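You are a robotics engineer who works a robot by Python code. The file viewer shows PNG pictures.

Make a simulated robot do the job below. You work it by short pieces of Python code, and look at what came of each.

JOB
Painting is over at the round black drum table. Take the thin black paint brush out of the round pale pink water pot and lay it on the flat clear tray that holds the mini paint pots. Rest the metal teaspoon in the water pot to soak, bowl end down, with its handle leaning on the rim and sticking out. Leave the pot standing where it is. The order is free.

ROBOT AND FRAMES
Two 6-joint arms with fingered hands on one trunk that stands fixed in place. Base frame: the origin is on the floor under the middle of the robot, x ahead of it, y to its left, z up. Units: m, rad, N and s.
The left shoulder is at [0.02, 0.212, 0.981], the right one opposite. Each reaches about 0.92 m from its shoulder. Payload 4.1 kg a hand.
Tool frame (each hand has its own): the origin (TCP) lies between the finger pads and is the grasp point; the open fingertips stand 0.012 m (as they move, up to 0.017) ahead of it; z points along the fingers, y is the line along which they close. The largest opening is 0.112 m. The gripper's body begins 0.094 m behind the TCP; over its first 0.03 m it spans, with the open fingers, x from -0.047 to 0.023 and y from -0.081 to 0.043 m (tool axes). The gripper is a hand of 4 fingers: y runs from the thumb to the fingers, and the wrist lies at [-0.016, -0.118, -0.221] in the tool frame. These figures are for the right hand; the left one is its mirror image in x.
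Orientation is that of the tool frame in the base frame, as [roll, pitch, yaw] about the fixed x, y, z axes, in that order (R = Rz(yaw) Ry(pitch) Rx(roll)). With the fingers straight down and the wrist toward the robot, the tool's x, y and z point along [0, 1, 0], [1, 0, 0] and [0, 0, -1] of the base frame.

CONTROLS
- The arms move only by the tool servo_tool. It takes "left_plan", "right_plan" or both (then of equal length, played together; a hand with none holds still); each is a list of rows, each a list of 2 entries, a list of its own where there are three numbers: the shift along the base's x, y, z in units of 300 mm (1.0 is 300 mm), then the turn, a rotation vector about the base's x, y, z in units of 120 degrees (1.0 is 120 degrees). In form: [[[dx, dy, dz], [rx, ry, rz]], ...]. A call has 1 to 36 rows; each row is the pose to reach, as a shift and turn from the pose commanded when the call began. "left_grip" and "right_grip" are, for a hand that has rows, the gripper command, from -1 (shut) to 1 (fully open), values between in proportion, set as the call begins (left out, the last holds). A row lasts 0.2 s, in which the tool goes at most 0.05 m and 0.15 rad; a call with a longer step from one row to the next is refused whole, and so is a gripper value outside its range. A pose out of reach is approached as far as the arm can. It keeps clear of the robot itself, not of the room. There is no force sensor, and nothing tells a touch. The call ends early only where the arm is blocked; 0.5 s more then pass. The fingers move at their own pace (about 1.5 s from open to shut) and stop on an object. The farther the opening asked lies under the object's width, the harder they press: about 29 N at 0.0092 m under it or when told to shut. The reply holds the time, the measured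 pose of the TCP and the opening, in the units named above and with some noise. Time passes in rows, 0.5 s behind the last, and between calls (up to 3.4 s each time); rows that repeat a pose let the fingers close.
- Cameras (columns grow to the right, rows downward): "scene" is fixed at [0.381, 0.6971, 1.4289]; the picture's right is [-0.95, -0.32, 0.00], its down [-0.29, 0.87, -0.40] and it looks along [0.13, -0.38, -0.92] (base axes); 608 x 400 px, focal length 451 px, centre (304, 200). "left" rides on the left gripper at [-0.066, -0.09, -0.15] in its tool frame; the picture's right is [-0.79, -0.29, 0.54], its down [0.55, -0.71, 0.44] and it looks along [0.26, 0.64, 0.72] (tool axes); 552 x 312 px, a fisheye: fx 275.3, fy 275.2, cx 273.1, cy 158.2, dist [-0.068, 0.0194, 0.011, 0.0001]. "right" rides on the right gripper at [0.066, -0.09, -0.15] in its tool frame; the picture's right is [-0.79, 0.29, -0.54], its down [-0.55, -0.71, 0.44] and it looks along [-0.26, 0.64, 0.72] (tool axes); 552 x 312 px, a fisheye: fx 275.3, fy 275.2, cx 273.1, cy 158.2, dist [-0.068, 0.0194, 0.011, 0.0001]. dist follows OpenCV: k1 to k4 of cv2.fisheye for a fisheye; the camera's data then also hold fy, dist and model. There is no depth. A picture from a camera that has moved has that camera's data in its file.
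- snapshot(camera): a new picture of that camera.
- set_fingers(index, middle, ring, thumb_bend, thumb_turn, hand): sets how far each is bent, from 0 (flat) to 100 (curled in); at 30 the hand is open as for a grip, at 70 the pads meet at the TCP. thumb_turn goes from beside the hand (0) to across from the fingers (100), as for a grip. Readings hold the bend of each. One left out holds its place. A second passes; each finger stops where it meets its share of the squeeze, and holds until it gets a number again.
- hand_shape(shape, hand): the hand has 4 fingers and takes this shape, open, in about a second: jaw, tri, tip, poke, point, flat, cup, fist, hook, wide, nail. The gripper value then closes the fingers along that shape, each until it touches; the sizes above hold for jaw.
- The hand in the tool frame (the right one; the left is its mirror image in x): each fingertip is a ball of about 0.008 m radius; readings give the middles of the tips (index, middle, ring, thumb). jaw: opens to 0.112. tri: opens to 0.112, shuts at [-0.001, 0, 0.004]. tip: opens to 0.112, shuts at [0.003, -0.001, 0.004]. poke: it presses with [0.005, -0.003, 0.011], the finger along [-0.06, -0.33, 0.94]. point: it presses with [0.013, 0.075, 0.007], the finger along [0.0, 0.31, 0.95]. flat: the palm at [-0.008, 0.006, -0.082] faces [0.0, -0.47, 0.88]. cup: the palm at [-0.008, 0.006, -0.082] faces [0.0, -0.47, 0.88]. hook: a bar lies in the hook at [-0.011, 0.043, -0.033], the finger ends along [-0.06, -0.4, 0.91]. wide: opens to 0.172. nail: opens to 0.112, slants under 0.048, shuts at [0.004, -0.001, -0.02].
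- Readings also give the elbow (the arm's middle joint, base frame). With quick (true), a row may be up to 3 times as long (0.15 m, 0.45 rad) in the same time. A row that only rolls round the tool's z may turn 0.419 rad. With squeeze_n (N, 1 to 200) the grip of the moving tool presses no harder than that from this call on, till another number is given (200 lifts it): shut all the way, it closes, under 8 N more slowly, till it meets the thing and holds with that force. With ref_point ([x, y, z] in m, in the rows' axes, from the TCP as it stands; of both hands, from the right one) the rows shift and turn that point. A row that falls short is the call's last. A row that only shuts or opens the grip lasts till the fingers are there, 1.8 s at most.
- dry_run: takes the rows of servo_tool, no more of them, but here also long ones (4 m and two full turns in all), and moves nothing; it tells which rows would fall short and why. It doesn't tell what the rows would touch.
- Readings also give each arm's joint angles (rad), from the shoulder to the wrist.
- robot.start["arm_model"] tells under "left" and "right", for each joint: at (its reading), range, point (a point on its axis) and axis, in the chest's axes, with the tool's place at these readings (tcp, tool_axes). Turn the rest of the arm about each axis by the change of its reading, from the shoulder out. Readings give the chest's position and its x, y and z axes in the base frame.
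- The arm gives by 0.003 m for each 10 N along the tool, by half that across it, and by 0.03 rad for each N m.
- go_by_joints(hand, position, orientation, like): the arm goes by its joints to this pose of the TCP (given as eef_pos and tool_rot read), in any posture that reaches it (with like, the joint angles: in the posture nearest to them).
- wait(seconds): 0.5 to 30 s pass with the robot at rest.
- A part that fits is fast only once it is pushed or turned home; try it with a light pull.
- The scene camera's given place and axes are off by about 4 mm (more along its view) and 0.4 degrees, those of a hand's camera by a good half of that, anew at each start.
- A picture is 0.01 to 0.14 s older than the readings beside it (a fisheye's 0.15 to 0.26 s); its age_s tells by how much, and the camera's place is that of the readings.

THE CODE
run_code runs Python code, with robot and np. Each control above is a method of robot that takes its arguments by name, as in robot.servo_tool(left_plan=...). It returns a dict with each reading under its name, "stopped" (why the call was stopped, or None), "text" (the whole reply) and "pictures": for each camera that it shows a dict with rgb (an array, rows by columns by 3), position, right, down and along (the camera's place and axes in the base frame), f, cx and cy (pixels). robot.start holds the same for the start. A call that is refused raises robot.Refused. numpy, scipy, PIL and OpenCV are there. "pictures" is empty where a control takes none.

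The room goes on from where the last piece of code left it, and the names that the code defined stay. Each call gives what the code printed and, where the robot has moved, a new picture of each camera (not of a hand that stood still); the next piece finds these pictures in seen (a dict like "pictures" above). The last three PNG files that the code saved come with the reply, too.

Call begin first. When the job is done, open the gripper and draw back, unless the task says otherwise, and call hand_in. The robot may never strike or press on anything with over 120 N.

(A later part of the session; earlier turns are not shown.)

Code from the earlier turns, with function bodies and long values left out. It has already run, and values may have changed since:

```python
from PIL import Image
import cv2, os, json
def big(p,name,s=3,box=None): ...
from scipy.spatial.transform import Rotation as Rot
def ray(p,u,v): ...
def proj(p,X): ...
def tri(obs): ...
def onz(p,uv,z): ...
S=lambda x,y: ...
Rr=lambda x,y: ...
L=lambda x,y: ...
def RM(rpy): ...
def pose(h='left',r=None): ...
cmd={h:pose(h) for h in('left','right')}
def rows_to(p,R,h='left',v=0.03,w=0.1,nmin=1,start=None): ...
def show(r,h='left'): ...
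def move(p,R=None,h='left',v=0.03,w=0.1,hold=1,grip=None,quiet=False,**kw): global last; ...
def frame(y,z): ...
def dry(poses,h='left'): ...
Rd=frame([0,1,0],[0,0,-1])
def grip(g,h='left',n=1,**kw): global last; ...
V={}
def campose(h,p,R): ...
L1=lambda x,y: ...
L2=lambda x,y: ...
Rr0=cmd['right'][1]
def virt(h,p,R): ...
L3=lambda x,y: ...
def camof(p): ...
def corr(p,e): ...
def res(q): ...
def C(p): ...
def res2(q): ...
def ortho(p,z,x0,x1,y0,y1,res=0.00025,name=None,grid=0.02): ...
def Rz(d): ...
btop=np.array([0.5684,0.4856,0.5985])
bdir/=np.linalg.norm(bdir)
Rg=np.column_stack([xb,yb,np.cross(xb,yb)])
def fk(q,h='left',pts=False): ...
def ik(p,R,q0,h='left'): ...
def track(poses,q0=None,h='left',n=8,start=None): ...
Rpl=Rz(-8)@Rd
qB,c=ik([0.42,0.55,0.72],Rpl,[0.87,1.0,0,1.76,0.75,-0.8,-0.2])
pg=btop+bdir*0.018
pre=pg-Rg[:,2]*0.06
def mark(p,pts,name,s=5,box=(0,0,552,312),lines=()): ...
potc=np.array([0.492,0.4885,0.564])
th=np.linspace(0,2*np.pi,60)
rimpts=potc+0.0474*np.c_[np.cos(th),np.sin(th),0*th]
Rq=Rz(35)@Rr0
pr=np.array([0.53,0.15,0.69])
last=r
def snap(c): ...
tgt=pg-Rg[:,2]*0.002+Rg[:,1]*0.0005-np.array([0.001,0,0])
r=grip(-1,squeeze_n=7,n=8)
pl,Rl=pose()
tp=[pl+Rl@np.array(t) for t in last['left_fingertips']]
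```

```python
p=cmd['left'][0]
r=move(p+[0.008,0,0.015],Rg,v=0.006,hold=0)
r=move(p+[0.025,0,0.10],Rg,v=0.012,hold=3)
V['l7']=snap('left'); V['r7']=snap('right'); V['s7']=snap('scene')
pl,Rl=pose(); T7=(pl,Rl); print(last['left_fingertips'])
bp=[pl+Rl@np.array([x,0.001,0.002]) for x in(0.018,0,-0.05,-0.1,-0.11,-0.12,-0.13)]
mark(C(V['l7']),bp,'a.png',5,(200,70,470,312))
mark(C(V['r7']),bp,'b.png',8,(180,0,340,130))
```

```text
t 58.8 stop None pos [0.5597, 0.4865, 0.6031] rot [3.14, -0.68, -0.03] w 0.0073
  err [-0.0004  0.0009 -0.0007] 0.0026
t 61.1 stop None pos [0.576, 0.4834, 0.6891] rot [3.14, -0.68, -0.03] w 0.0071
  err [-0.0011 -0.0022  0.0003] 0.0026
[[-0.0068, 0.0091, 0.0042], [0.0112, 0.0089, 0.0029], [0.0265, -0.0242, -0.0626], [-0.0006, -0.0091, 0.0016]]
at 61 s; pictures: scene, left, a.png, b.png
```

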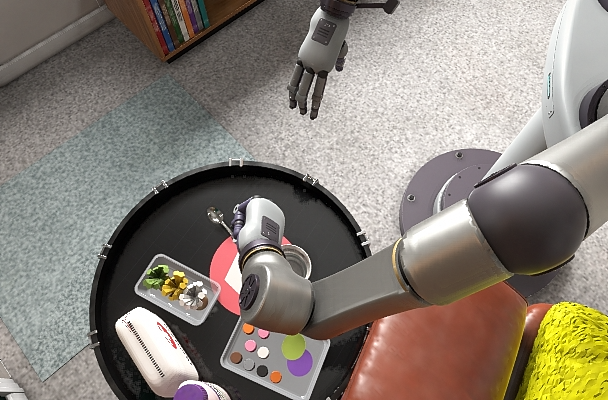

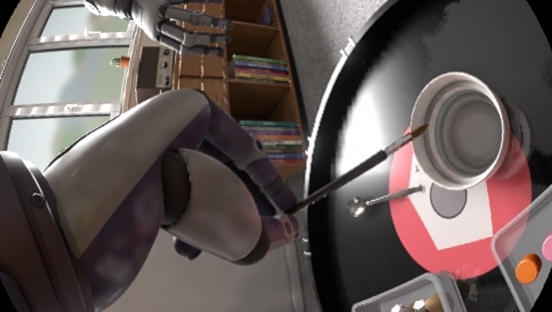

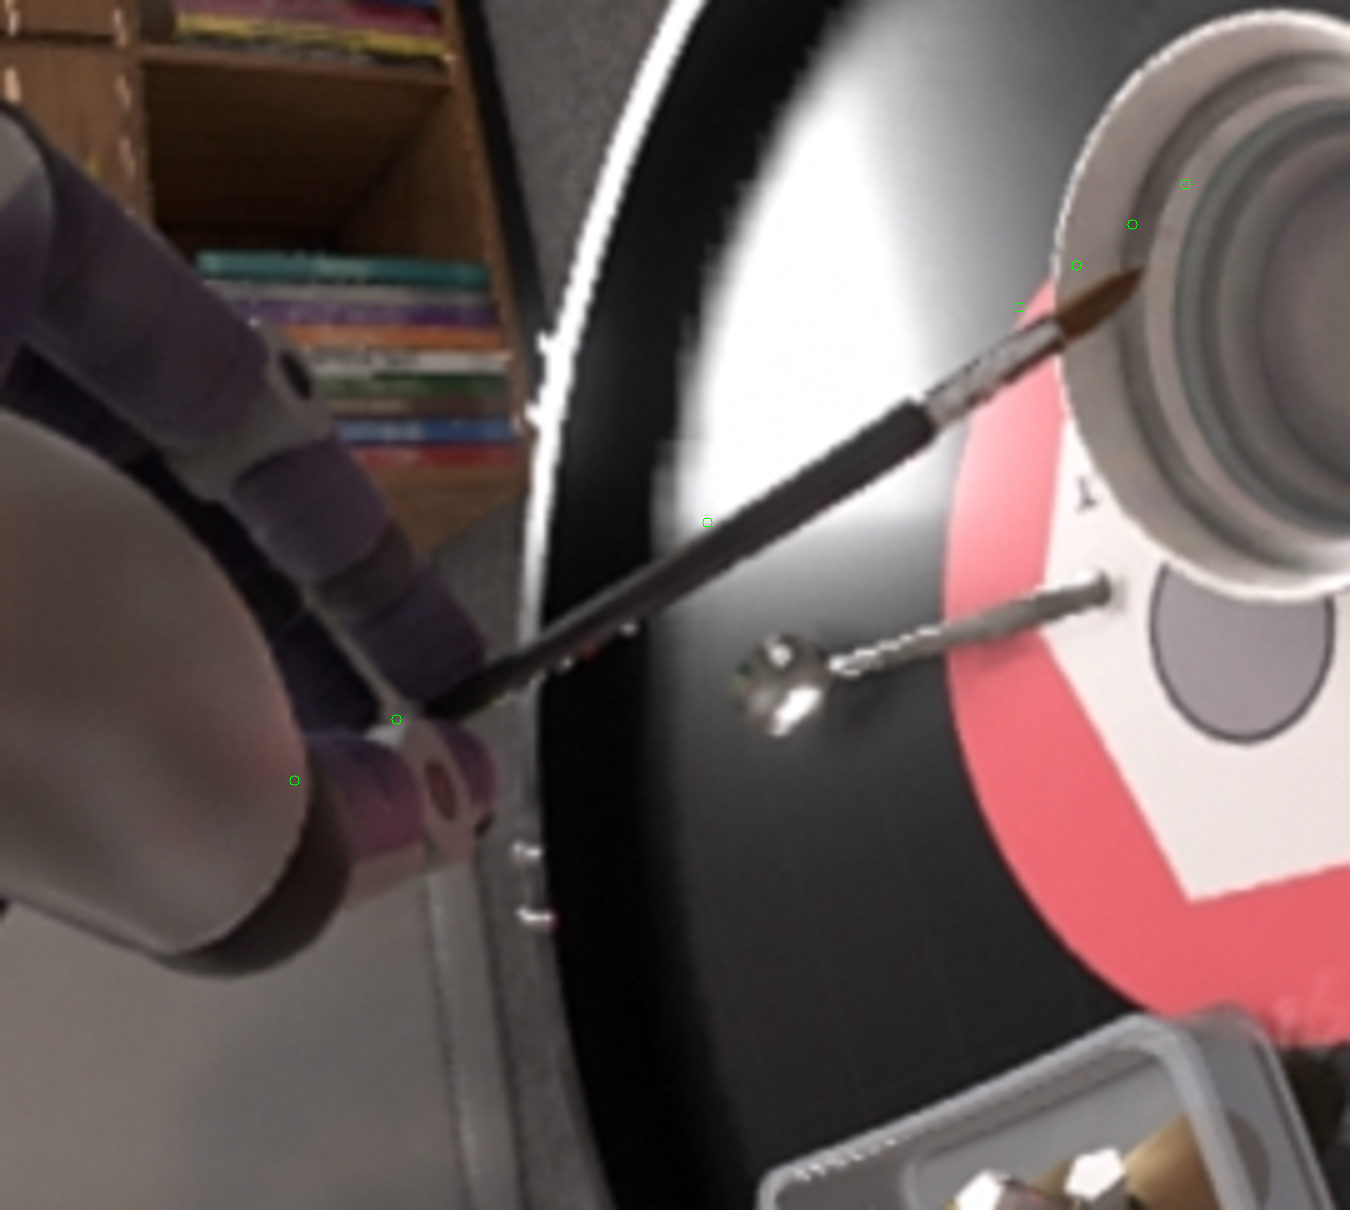

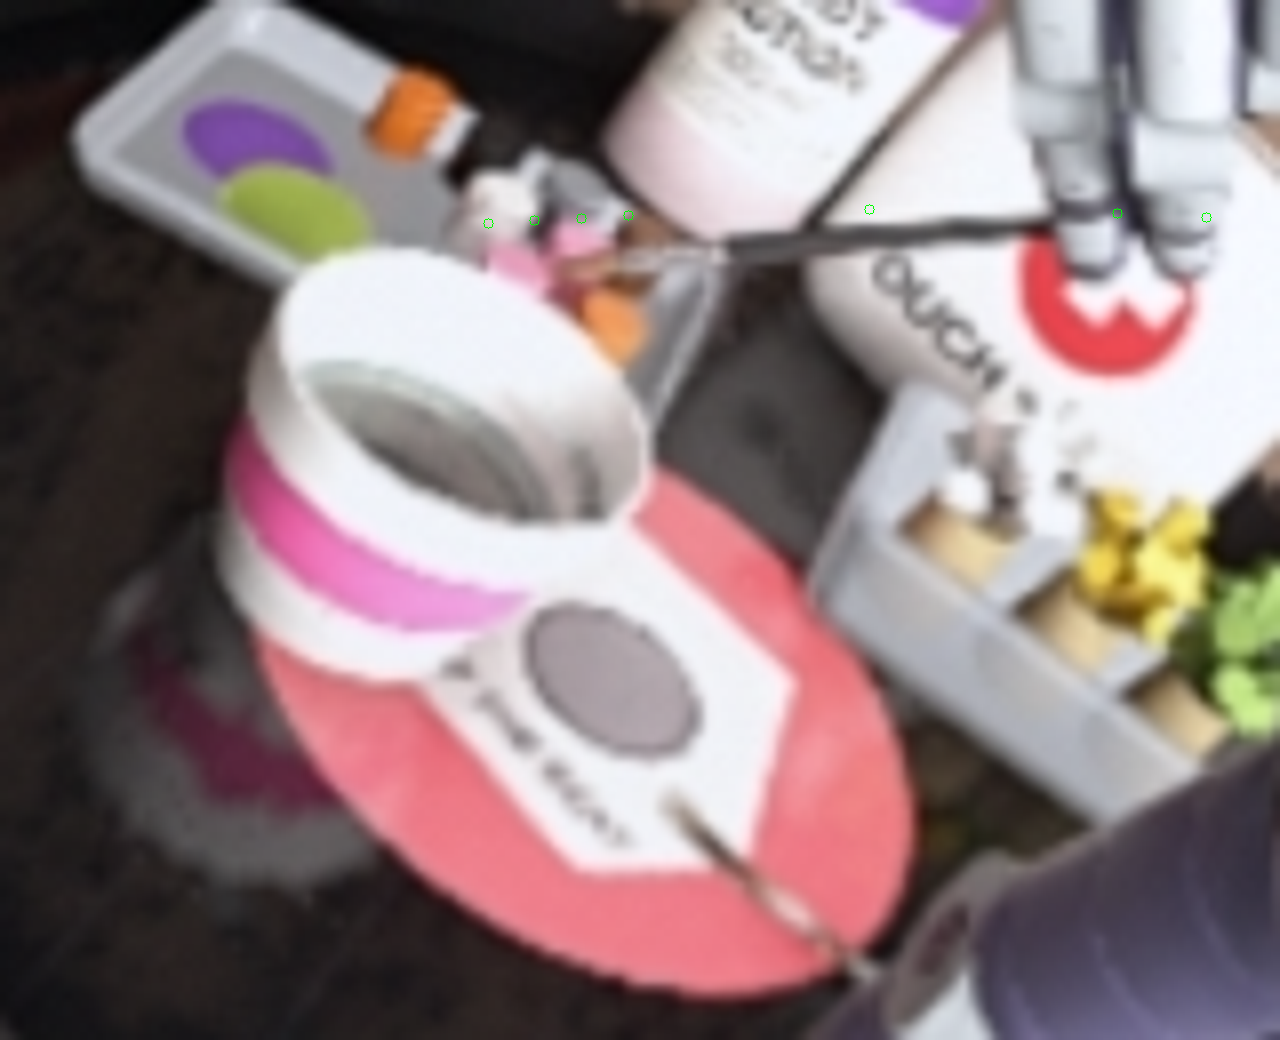

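```python
l7=lambda x,y:(C(V['l7']),(200+x/5,70+y/5)); r7=lambda x,y:(C(V['r7']),(180+x/8,y/8))
A,e=tri([l7(925,418),r7(725,252)]); print(Rl.T@(A-pl),e)
B,e=tri([l7(1060,328),r7(620,262)]); print(Rl.T@(B-pl),e)
At=Rl.T@(A-pl); g0=np.array([0,0,0.003]); bd=(At-g0)/np.linalg.norm(At-g0); print(bd)
ts=np.linspace(0.1,0.15,101); pp=proj(C(V['l7']),pl+(g0+ts[:,None]*bd)@Rl.T); dd=np.linalg.norm(pp-l7(1145,268)[1],axis=1); print(ts[dd.argmin()],dd.min())
q0=np.array(last['left_joint angles']); print(q0)
pB=np.array([0.41,0.59,0.68]); qB,c=ik(pB,Rpl,qB); print(qB,c)
p0=cmd['left'][0]
path=[]
for s_ in np.linspace(0,1,31)[1:]:
    p,R=fk(q0+(qB-q0)*s_)
    pp=p0+(pB-p0)*s_+np.array([-0.01,0.0,0.07])*np.sin(np.pi*s_)
    path.append((pp,R))
path[-1]=(pB,Rpl)
o=track(path,n=1)
for (p,R),(q,c) in list(zip(path,o))[::3]+[(path[-1],o[-1])]: print(p,'tip',p+R@(bd*0.125),'cam',campose('left',p,R),q,c)
def rows_path(path,h='left'):
    p0,R0=cmd[h]
    return [[((np.array(p)-p0)/0.3).tolist(),(Rot.from_matrix(R@R0.T).as_rotvec()/np.radians(120)).tolist()] for p,R in path]
print(max(np.linalg.norm(Rot.from_matrix(path[i+1][1]@path[i][1].T).as_rotvec()) for i in range(29)))
print(robot.dry_run(left_plan=rows_path(path[:15]))['text'])
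```

```text
[-0.0814  0.001   0.0116] [0.0006, 0.0006]
[-0.1043  0.0008  0.0131] [0.001, 0.001]
[-0.9944  0.0118  0.1049]
0.1225 0.966135243716721
[ 0.824  1.011  0.     1.328 -2.293 -0.934 -0.187]
[ 0.642   0.7625  0.      1.6556  1.4691 -0.6697 -0.9613] 1.5701394039182137e-18
[0.5705 0.4891 0.6958] tip [0.4866 0.4789 0.6037] cam [0.4167 0.5736 0.7604] [ 0.84  0.96  0.    1.46 -2.12 -0.89 -0.32] 0.0
[0.5508 0.4995 0.7161] tip [0.486  0.4575 0.6177] cam [0.3729 0.5447 0.7519] [ 0.87  0.86  0.    1.79 -1.6  -0.9  -0.69] 0.0
[0.5314 0.5099 0.7336] tip [0.492  0.4421 0.6363] cam [0.3451 0.5064 0.7487] [ 0.86  0.82  0.    2.02 -1.16 -1.05 -0.91] 0.0
[0.5128 0.5204 0.7465] tip [0.5023 0.4345 0.6562] cam [0.3342 0.4653 0.7519] [ 0.81  0.8   0.    2.18 -0.8  -1.25 -0.99] 0.0
[0.4949 0.5308 0.7534] tip [0.5144 0.4358 0.6745] cam [0.3388 0.4282 0.7612] [ 0.72  0.81  0.    2.27 -0.44 -1.42 -0.94] 0.0
[0.478  0.5413 0.7537] tip [0.5259 0.446  0.6885] cam [0.3561 0.4012 0.7753] [ 0.6   0.82  0.    2.28 -0.08 -1.49 -0.79] 0.0
[0.4621 0.5517 0.7472] tip [0.5353 0.464  0.6964] cam [0.3816 0.389  0.7919] [ 0.51  0.81  0.    2.22  0.26 -1.41 -0.64] 0.0
[0.4471 0.5622 0.7344] tip [0.5411 0.4886 0.697 ] cam [0.4102 0.3944 0.8082] [ 0.47  0.79  0.    2.11  0.56 -1.23 -0.57] 0.0
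[0.4329 0.5726 0.7165] tip [0.5424 0.5182 0.6906] cam [0.4365 0.4179 0.8214] [ 0.49  0.77  0.    1.95  0.86 -1.   -0.61] 0.0
[0.4191 0.583  0.6951] tip [0.5387 0.5511 0.678 ] cam [0.4558 0.4578 0.829 ] [ 0.56  0.76  0.    1.77  1.19 -0.78 -0.78] 0.0
[0.41 0.59 0.68] tip [0.5333 0.5742 0.6669] cam [0.4628 0.4917 0.83  ] [ 0.64  0.76  0.    1.66  1.47 -0.67 -0.96] 0.0
0.10758076874641025
every row is in reach
left fingertips at the last pose, as now bent (base frame): [[0.495, 0.533, 0.753], [0.49, 0.548, 0.763], [0.425, 0.528, 0.796], [0.477, 0.539, 0.747]]
at 63 s; pictures: scene
```

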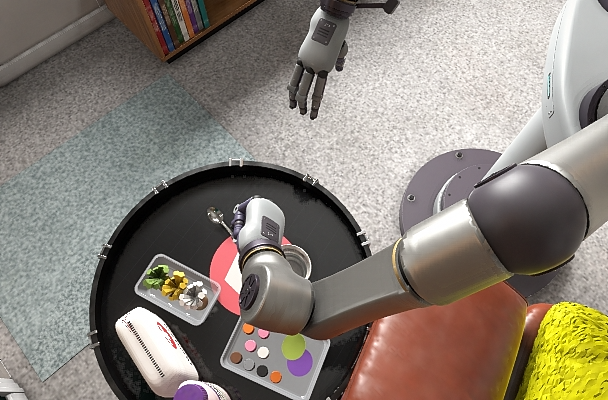

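```python
def run_path(path,h='left',hold=1,**kw):
    global last
    rows=rows_path(path,h); rows+=[rows[-1]]*hold
    r=robot.servo_tool(**{h+'_plan':rows},**kw); last=r
    p,R=path[-1]; pm,Rm=pose(h,r); e=np.linalg.norm(pm-p); er=np.linalg.norm(Rot.from_matrix(Rm@R.T).as_rotvec())
    show(r,h); print('  err',pm-p,round(er,4),r[h+'_joint angles'])
    if r['stopped'] or e>0.008 or er>0.03:
        cmd[h]=(pm,Rm); raise RuntimeError(r['text'])
    cmd[h]=(np.array(p,float),R); return r
run_path(path[:15])
d=robot.dry_run(left_plan=rows_path(path[15:]))['text']; print(d)
if 'every row' in d: run_path(path[15:],hold=3)
V['l8']=snap('left'); V['s8']=snap('scene')
pl,Rl=pose()
bp=[pl+Rl@(g0+bd*t) for t in(-0.018,0,0.082,0.105,0.1225)]
mark(C(V['l8']),bp,'a.png',5,(200,20,500,280))
mark(C(V['s8']),bp,'b.png',7,(200,250,380,400))
```

```text
t 68.8 stop None pos [0.4826, 0.5376, 0.7537] rot [2.438, -0.518, 1.864] w 0.0062
  err [-0.001  -0.0002 -0.0007] 0.0057 [0.642, 0.82, 0.0, 2.285, -0.201, -1.489, -0.843]
every row is in reach
left fingertips at the last pose, as now bent (base frame): [[0.418, 0.598, 0.676], [0.4, 0.6, 0.677], [0.38, 0.57, 0.743], [0.41, 0.581, 0.678]]
t 72.6 stop None pos [0.4095, 0.5896, 0.6791] rot [3.14, 0.001, 3.0] w 0.0056
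  err [-0.0005 -0.0004 -0.0009] 0.0027 [0.641, 0.764, 0.0, 1.655, 1.464, -0.668, -0.958]
at 73 s; pictures: scene, left, a.png, b.png
```

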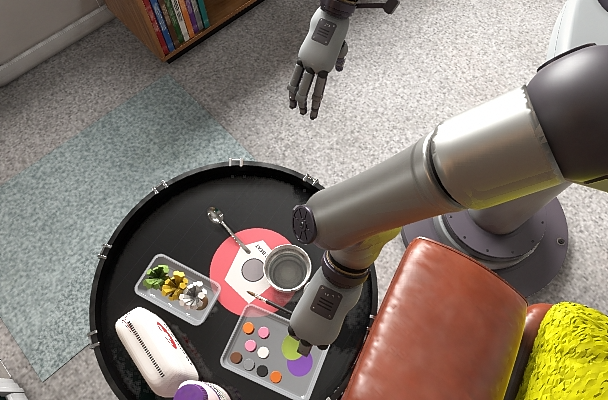

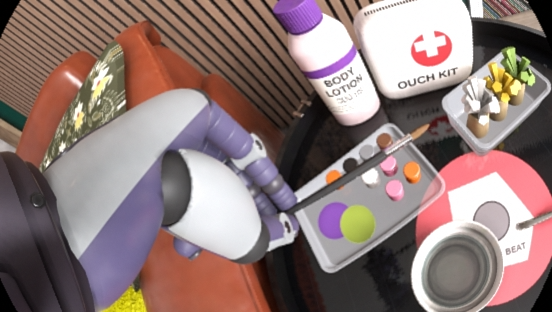

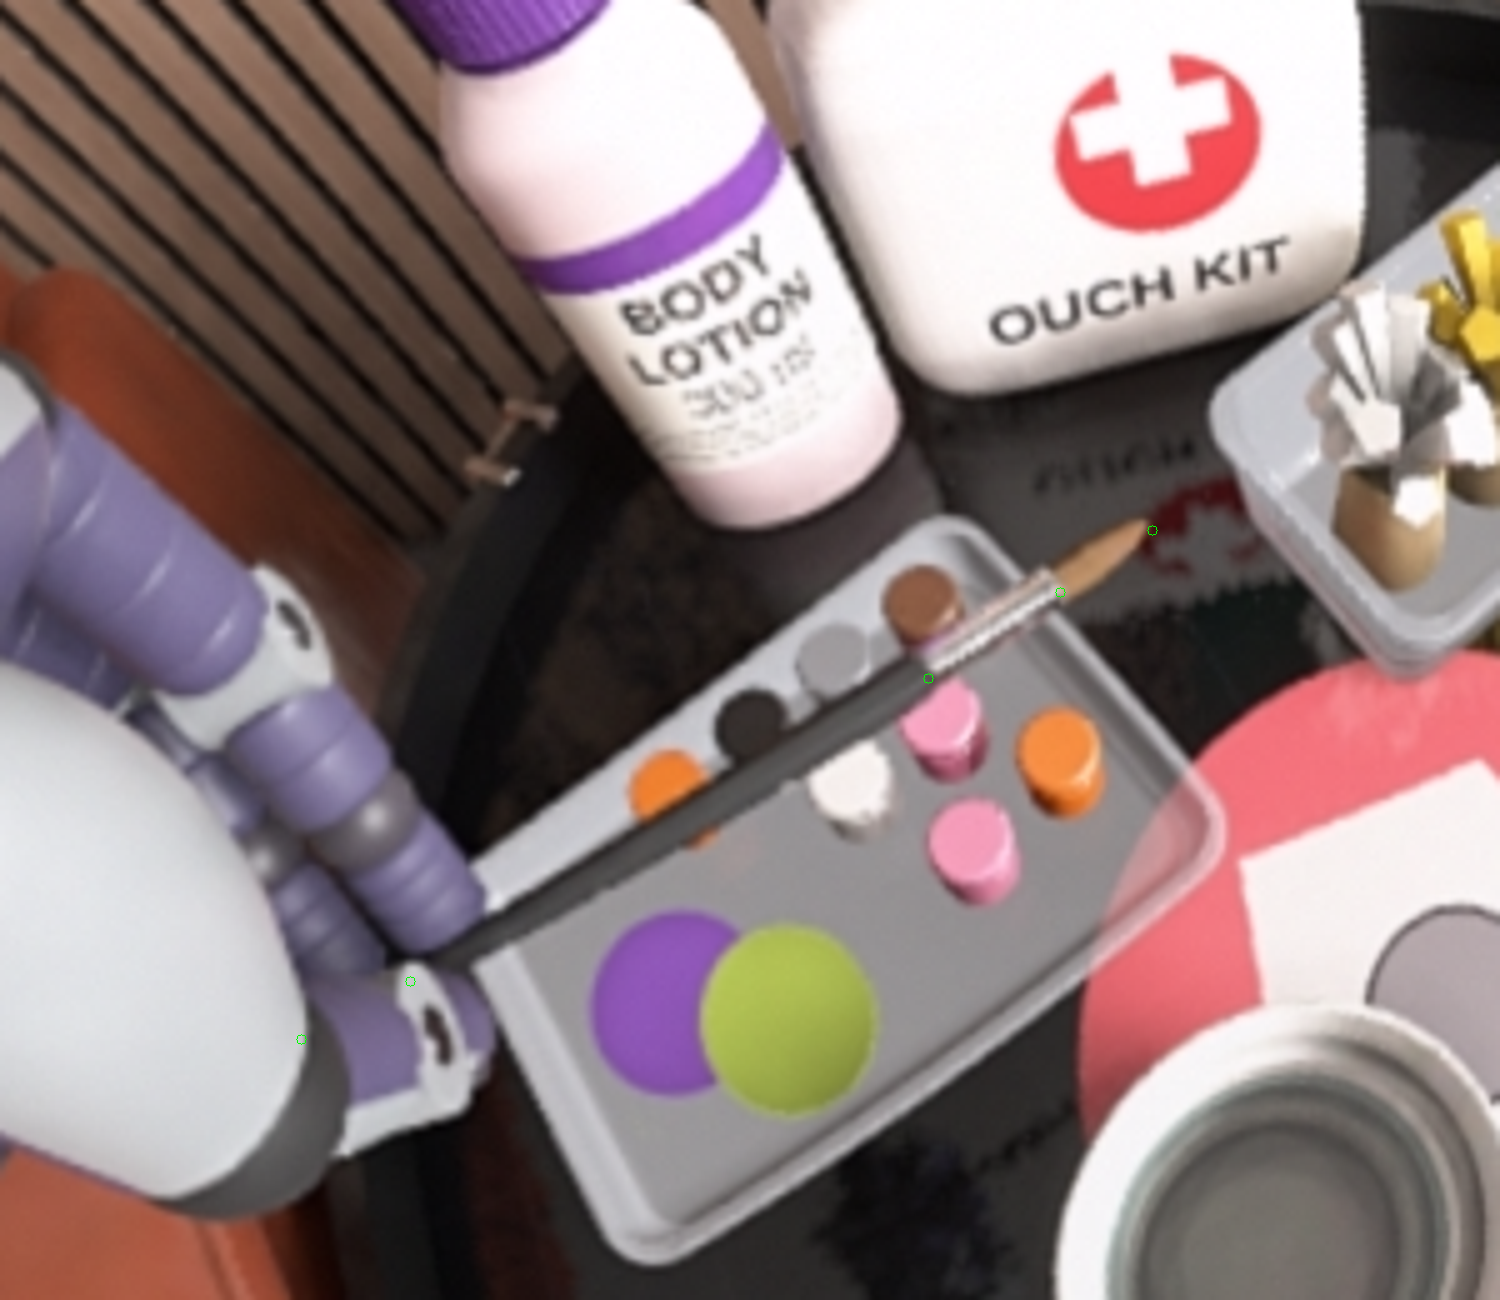

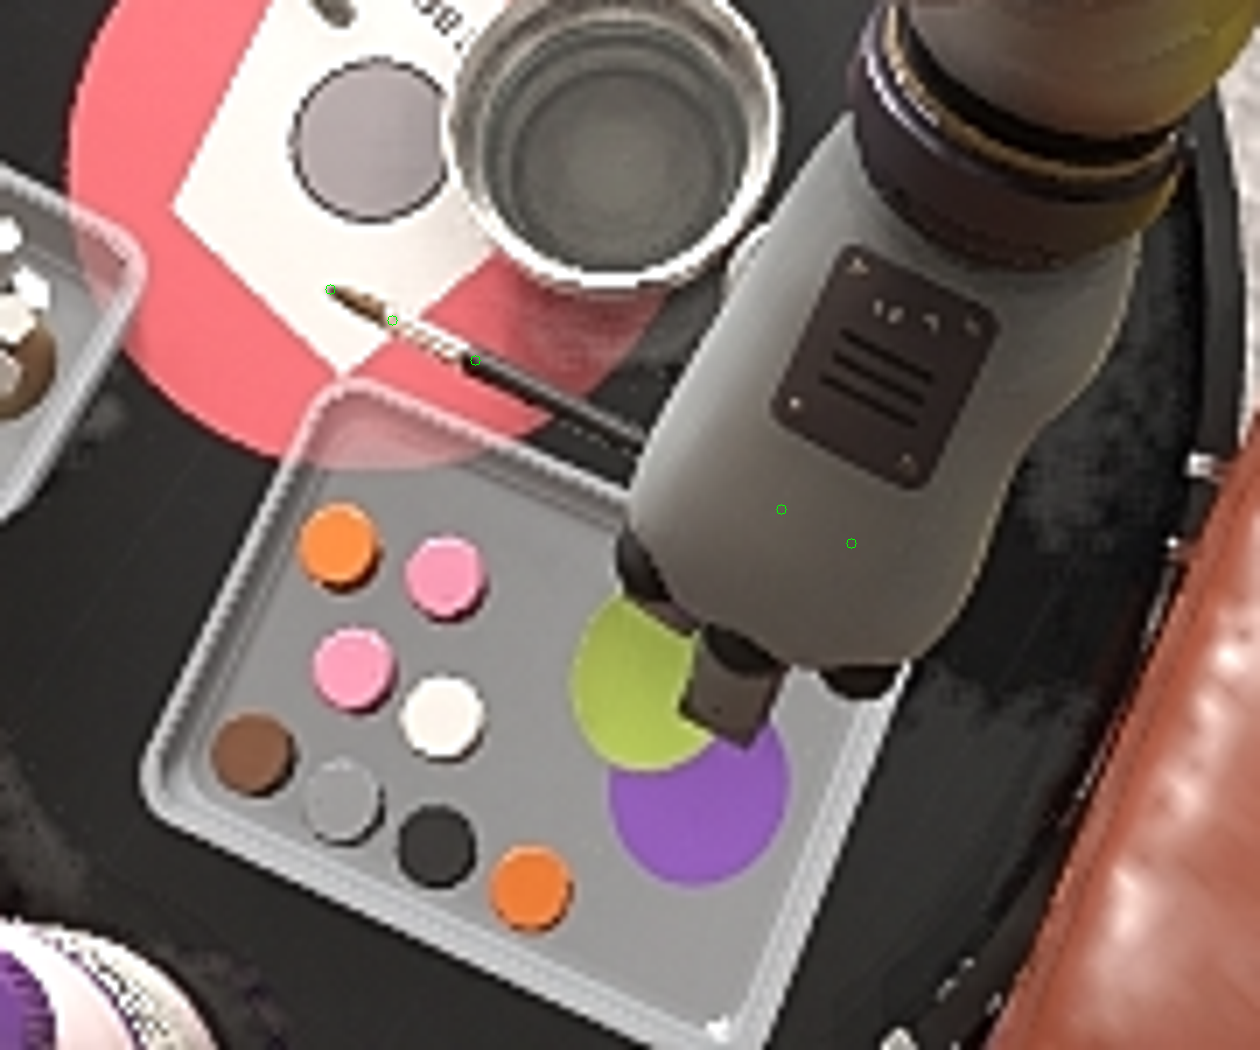

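```python
Rpl2=Rz(-13.7)@Rd@Rot.from_rotvec([0,np.radians(-2.5),0]).as_matrix()
print(Rpl2@bd)
pp=np.array([0.409,0.616,0.516])
r=move(pp+[0,0,0.09],Rpl2,v=0.025,hold=0)
r=move(pp+[0,0,0.028],Rpl2,v=0.015,hold=3)
V['l9']=snap('left'); V['s9']=snap('scene'); V['r9']=snap('right')
pl,Rl=pose()
bp=[pl+Rl@(g0+bd*t) for t in(-0.018,0,0.082,0.105,0.1225)]
print(np.array(bp))
sh=[np.r_[b[:2],0.503] for b in bp]
mark(C(V['l9']),bp,'a.png',5,(200,20,500,280),[np.array(sh)])
ortho(C(V['s9']),0.535,0.34,0.60,0.54,0.74,name='b.png')
mark(C(V['r9']),bp,'c.png',10,(170,0,290,80))
```

```text
[ 0.9725 -0.2249 -0.0614]
t 76.0 stop None pos [0.4086, 0.6152, 0.6061] rot [-3.141, 0.04, 2.903] w 0.0052
  err [-0.0004 -0.0008  0.0001] 0.0037
t 77.7 stop None pos [0.408, 0.6164, 0.5444] rot [-3.141, 0.04, 2.903] w 0.0052
  err [-0.001   0.0004  0.0004] 0.0037
[[0.3906 0.6204 0.5426]
 [0.4081 0.6164 0.5414]
 [0.4878 0.598  0.5361]
 [0.5102 0.5928 0.5346]
 [0.5272 0.5889 0.5334]]
at 78 s; pictures: scene, left, a.png, b.png, c.png
```

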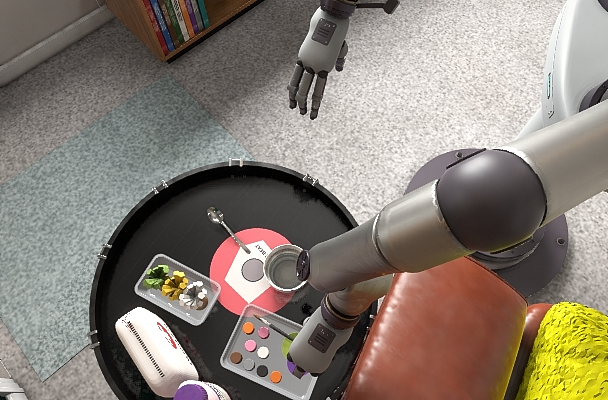

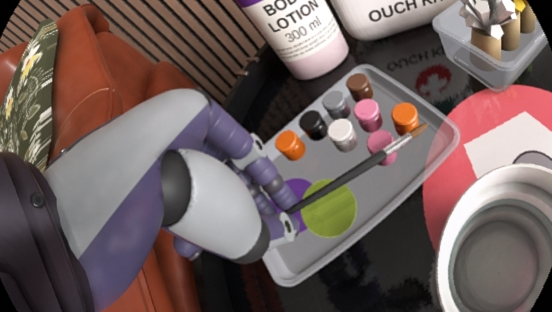

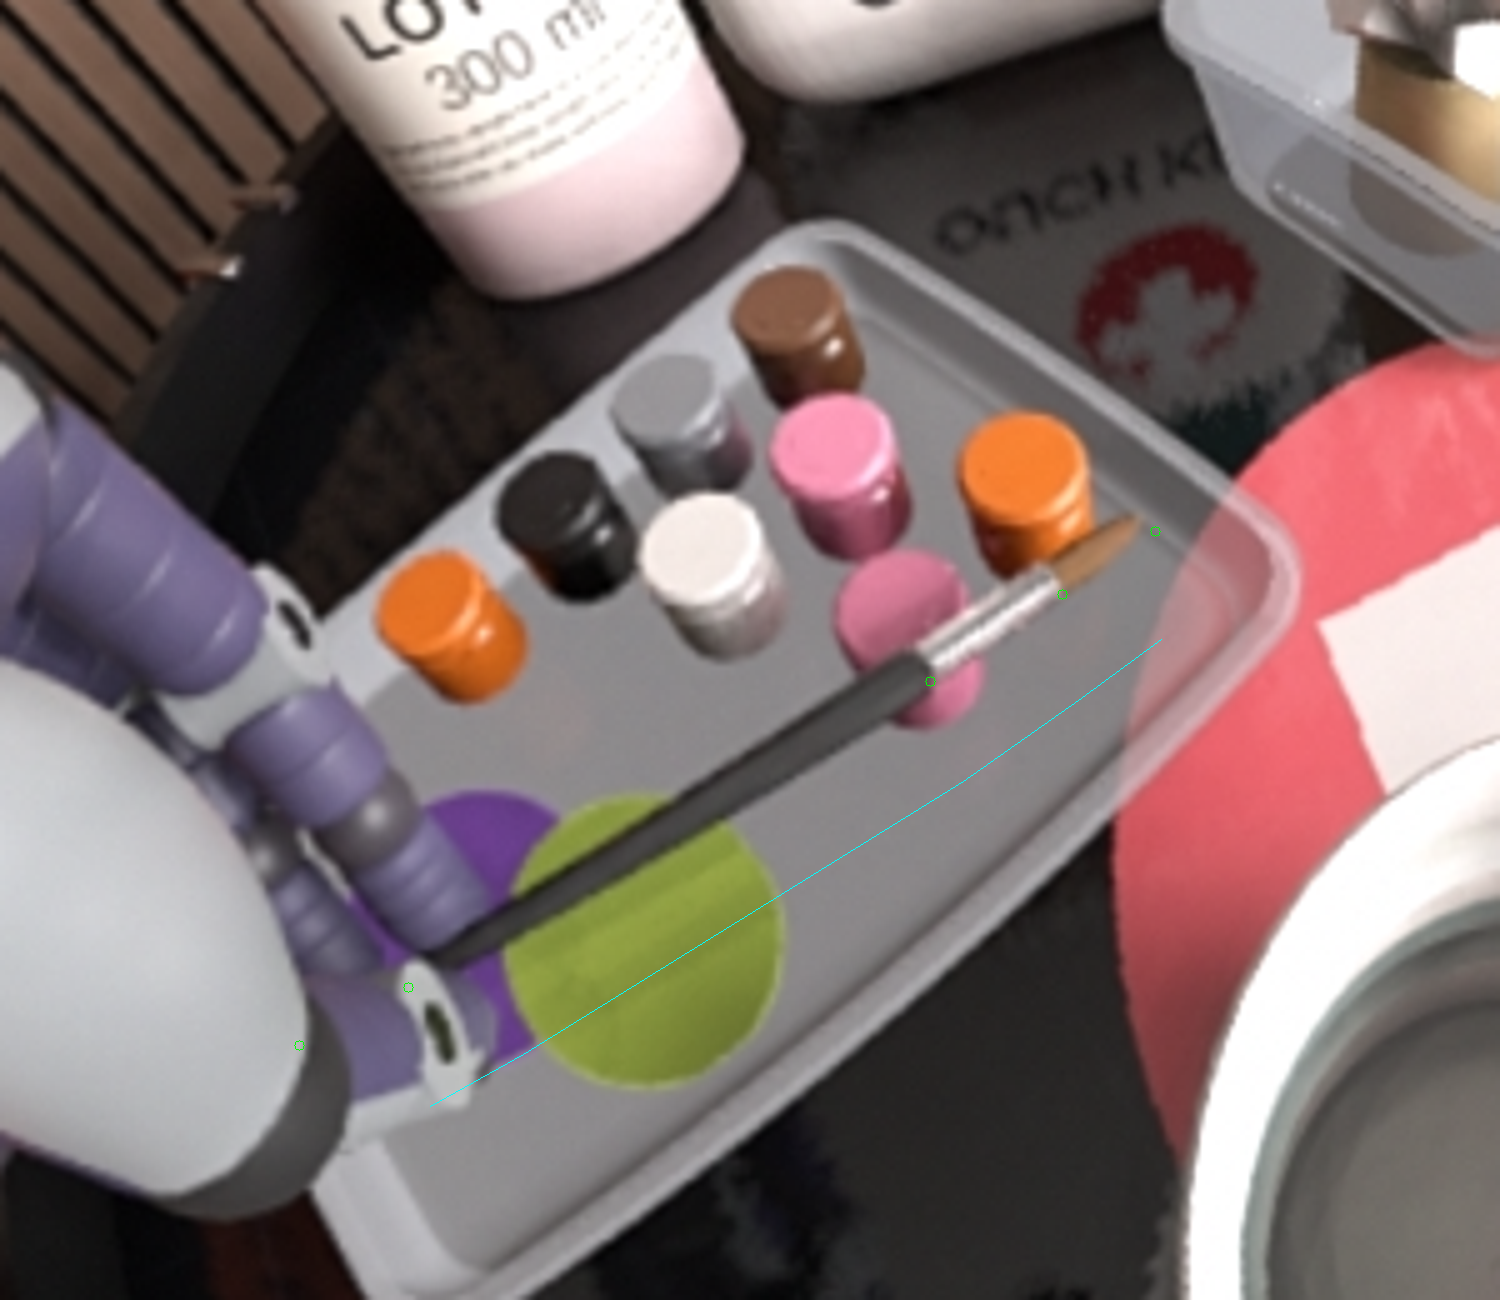

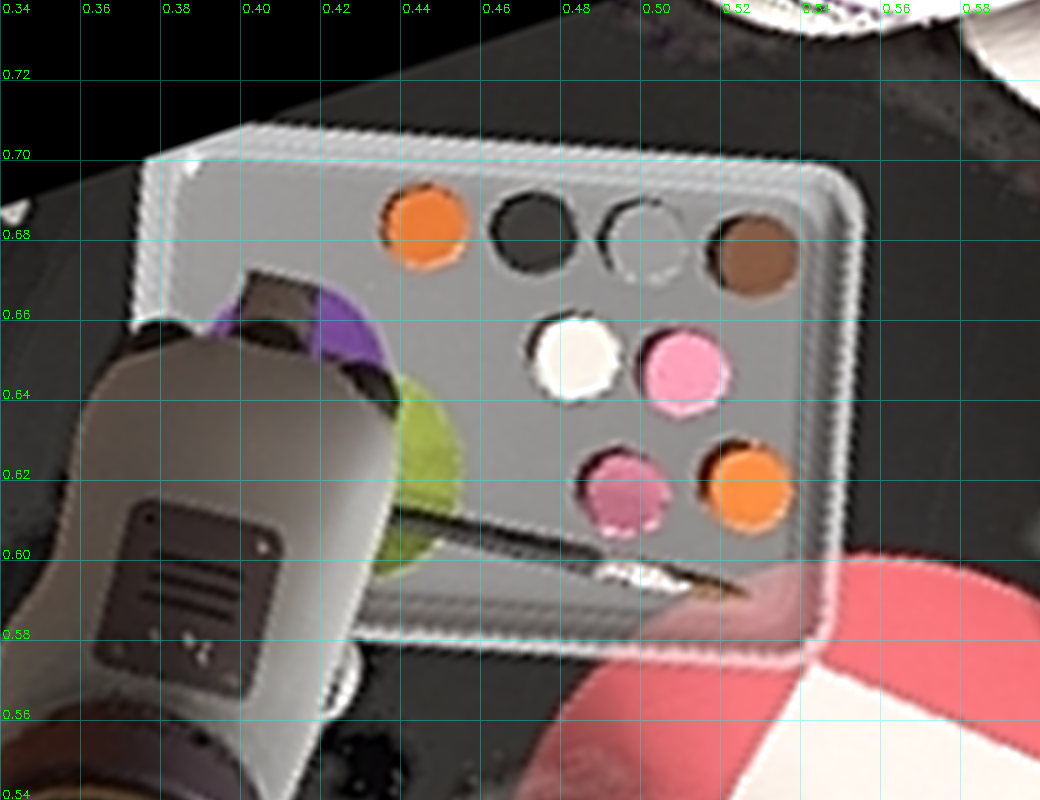

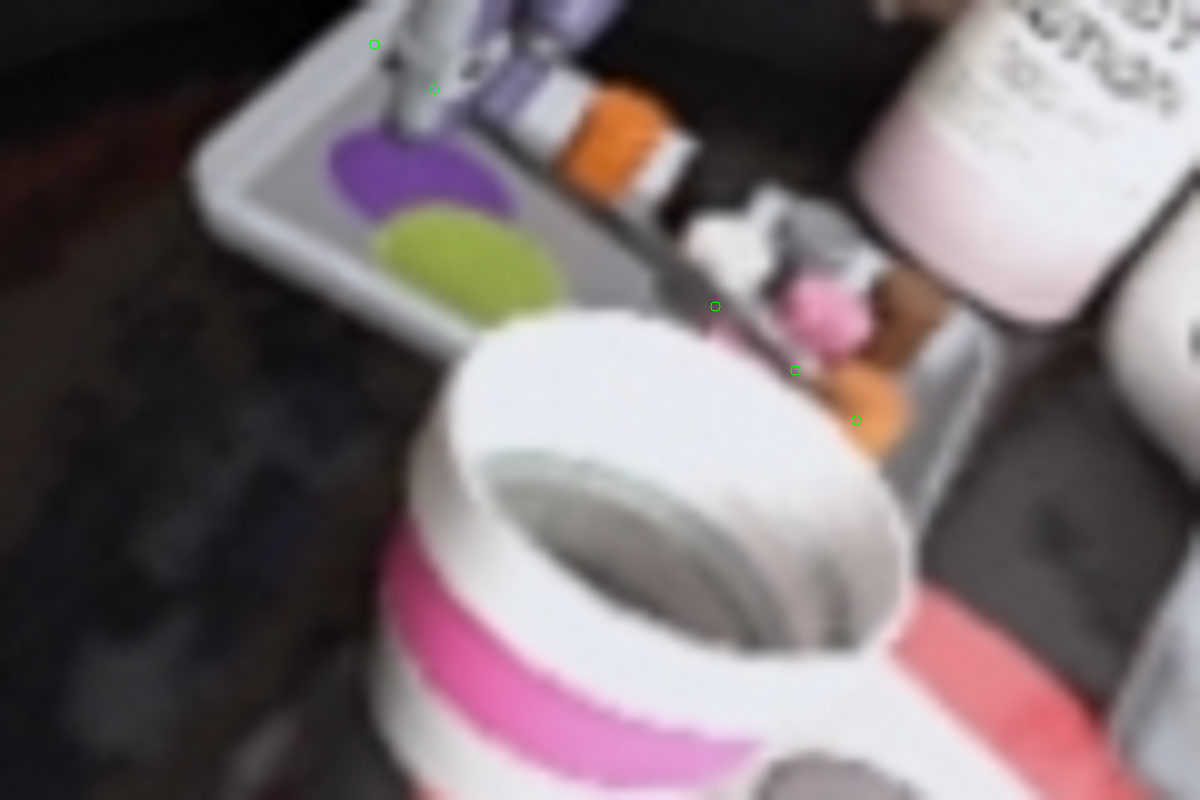

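```python
pp=np.array([0.4095,0.6145,0.516])
r=move(pp+[0,0,0.006],Rpl2,v=0.007,hold=1)
r=move(pp,Rpl2,v=0.003,hold=2)
V['l10']=snap('left'); V['s10']=snap('scene'); V['r10']=snap('right')
pl,Rl=pose(); print(last['left_fingertips'])
bp=[pl+Rl@(g0+bd*t) for t in(-0.018,0,0.082,0.105,0.1225)]
print(np.array(bp))
sh=[np.r_[b[:2],0.503] for b in bp]
mark(C(V['l10']),bp,'a.png',5,(200,20,500,280))
mark(C(V['r10']),bp,'c.png',10,(170,0,290,80))
```

```text
t 81.1 stop None pos [0.4084, 0.6143, 0.522] rot [-3.141, 0.04, 2.903] w 0.0052
  err [-0.0011 -0.0002  0.    ] 0.0037
t 82.2 stop None pos [0.4098, 0.6158, 0.5165] rot [3.141, 0.038, 2.904] w 0.0057
  err [0.0003 0.0013 0.0005] 0.0059
[[-0.0068, 0.0096, 0.0035], [0.0107, 0.0088, 0.0035], [0.0265, -0.0242, -0.0626], [-0.0016, -0.008, 0.0021]]
[[0.3924 0.6198 0.5147]
 [0.4099 0.6158 0.5135]
 [0.4897 0.5975 0.508 ]
 [0.512  0.5923 0.5065]
 [0.529  0.5884 0.5053]]
at 82 s; pictures: scene, left, a.png, c.png
```

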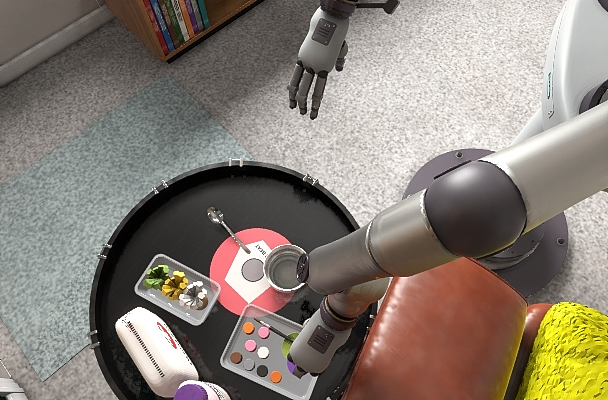

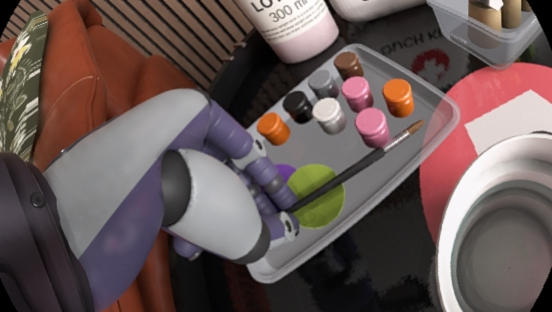

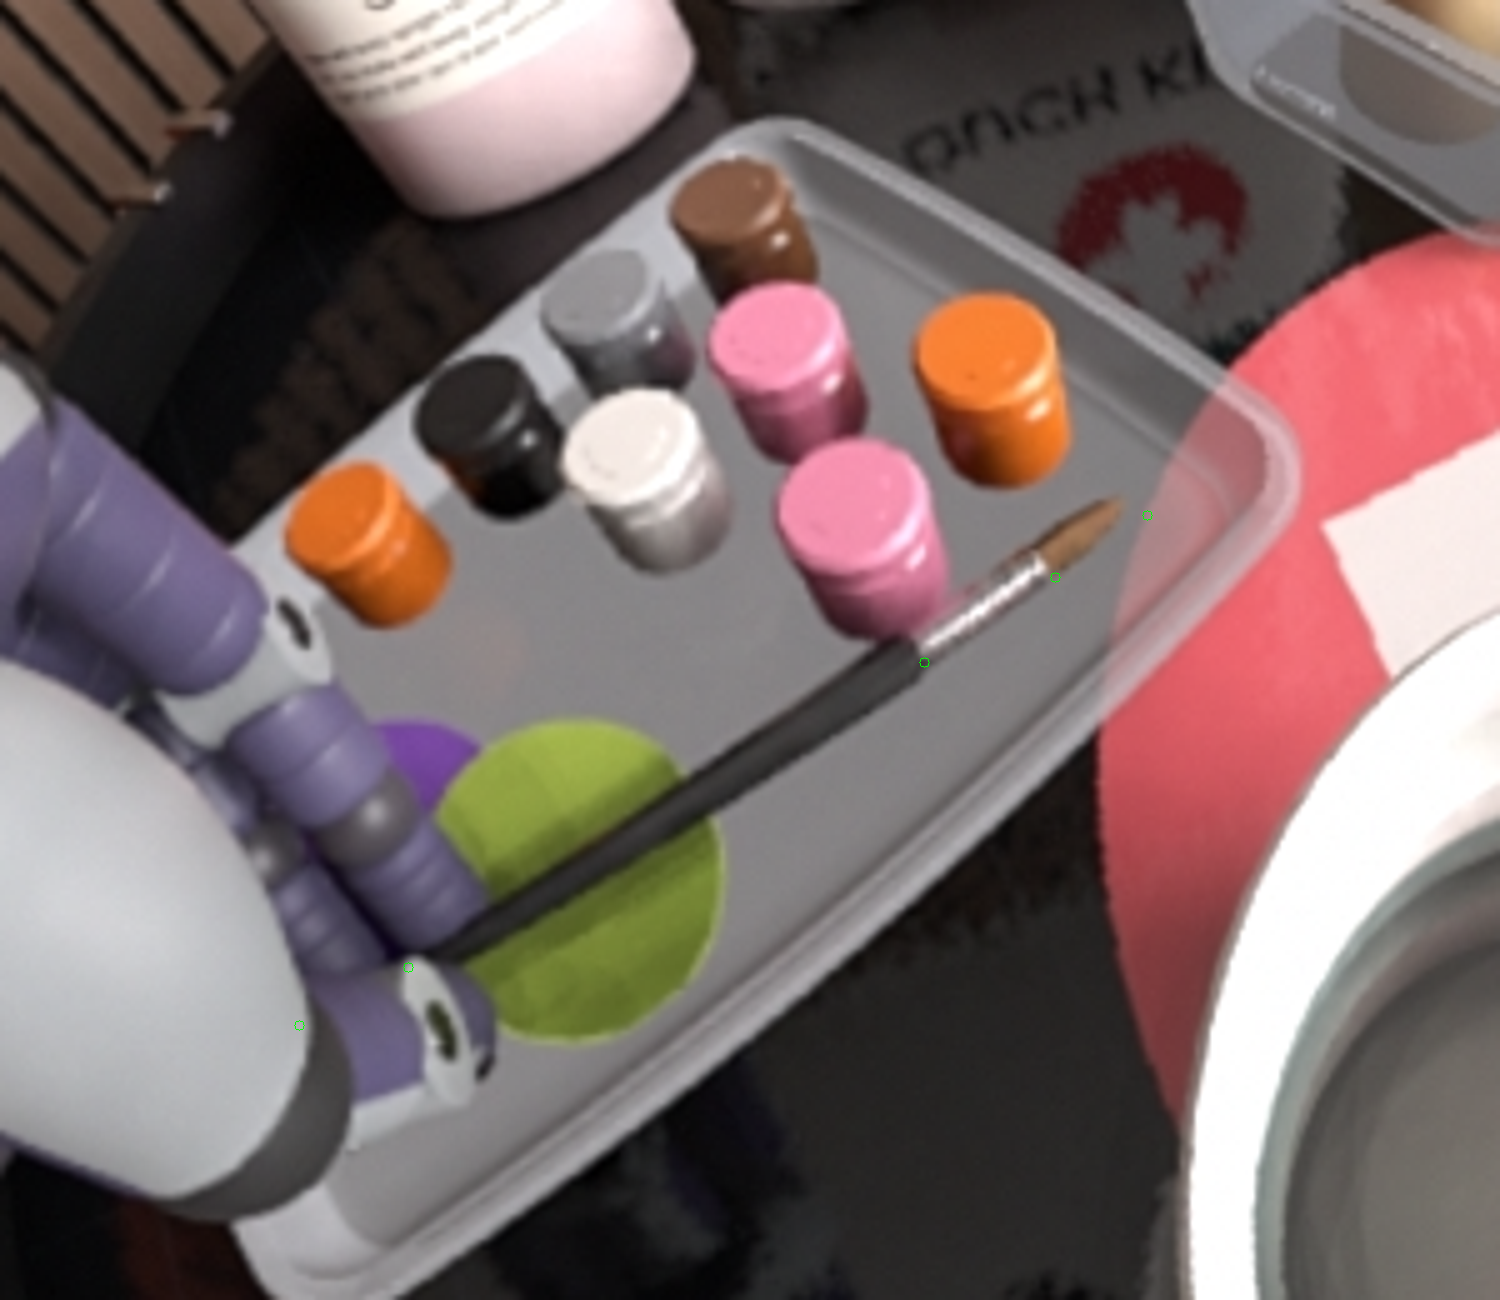

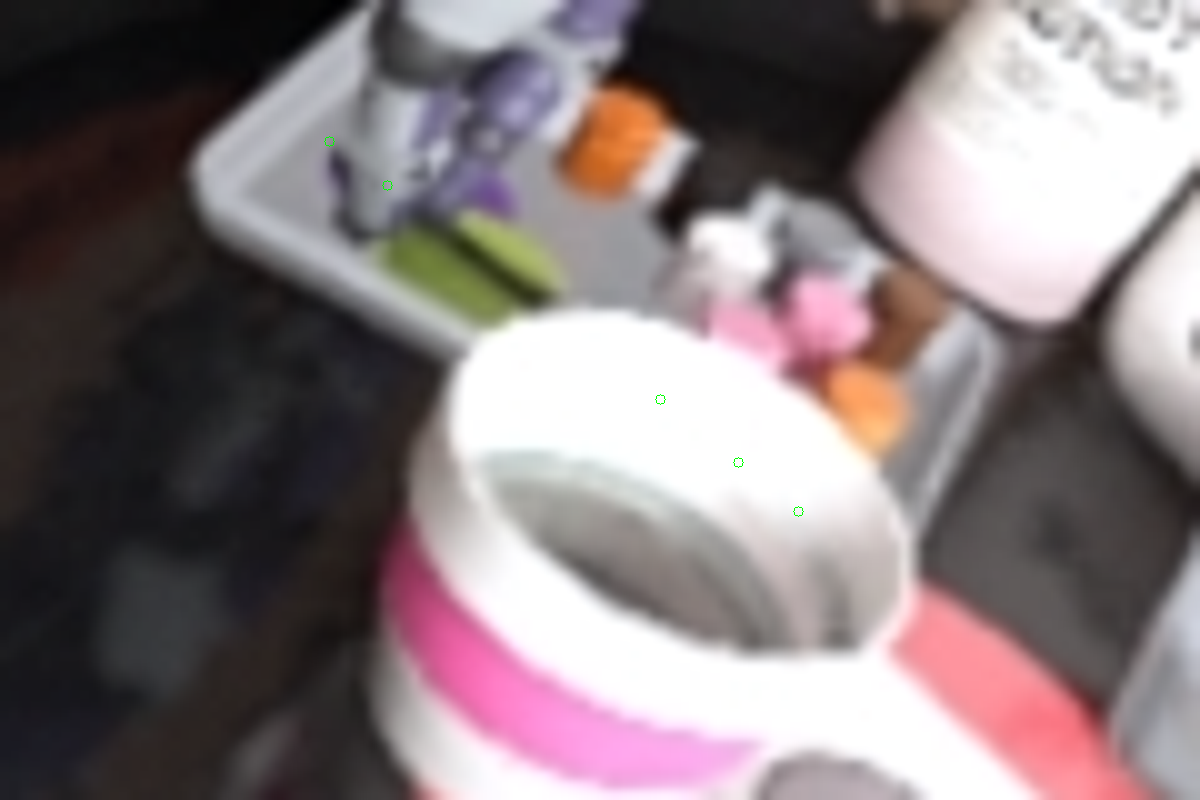

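```python
r=move(pp-[0,0,0.001],Rpl2,v=0.003,hold=1)
r=grip(-0.72,n=6)
V['l11']=snap('left')
r=move(pp+[0,0,0.025],Rpl2,v=0.008,hold=0)
r=move([0.42,0.57,0.66],Rpl2,v=0.025,hold=2)
V['l12']=snap('left'); V['s12']=snap('scene')
big(V['l11'],'a.png',4,(200,20,500,280)); big(V['l12'],'b.png',5,(230,40,500,280))
```

```text
t 84.8 stop None pos [0.4099, 0.6155, 0.5164] rot [3.137, 0.038, 2.902] w 0.0054
  err [0.0004 0.001  0.0014] 0.0073
-0.72 w 0.0152 [65.0, 66.0, 94.0, 65.0, 100.0] [[-0.0073, 0.0155, 0.0037], [0.0111, 0.0141, 0.0033], [0.0272, -0.0211, -0.045], [-0.0006, -0.0166, 0.0035]]
t 88.6 stop None pos [0.409, 0.6142, 0.541] rot [3.139, 0.04, 2.901] w 0.0147
  err [-0.0005 -0.0003  0.    ] 0.0047
t 90.3 stop None pos [0.422, 0.5701, 0.6607] rot [3.139, 0.04, 2.902] w 0.0146
  err [0.002  0.0001 0.0007] 0.0045
at 90 s; pictures: scene, left, a.png, b.png
```

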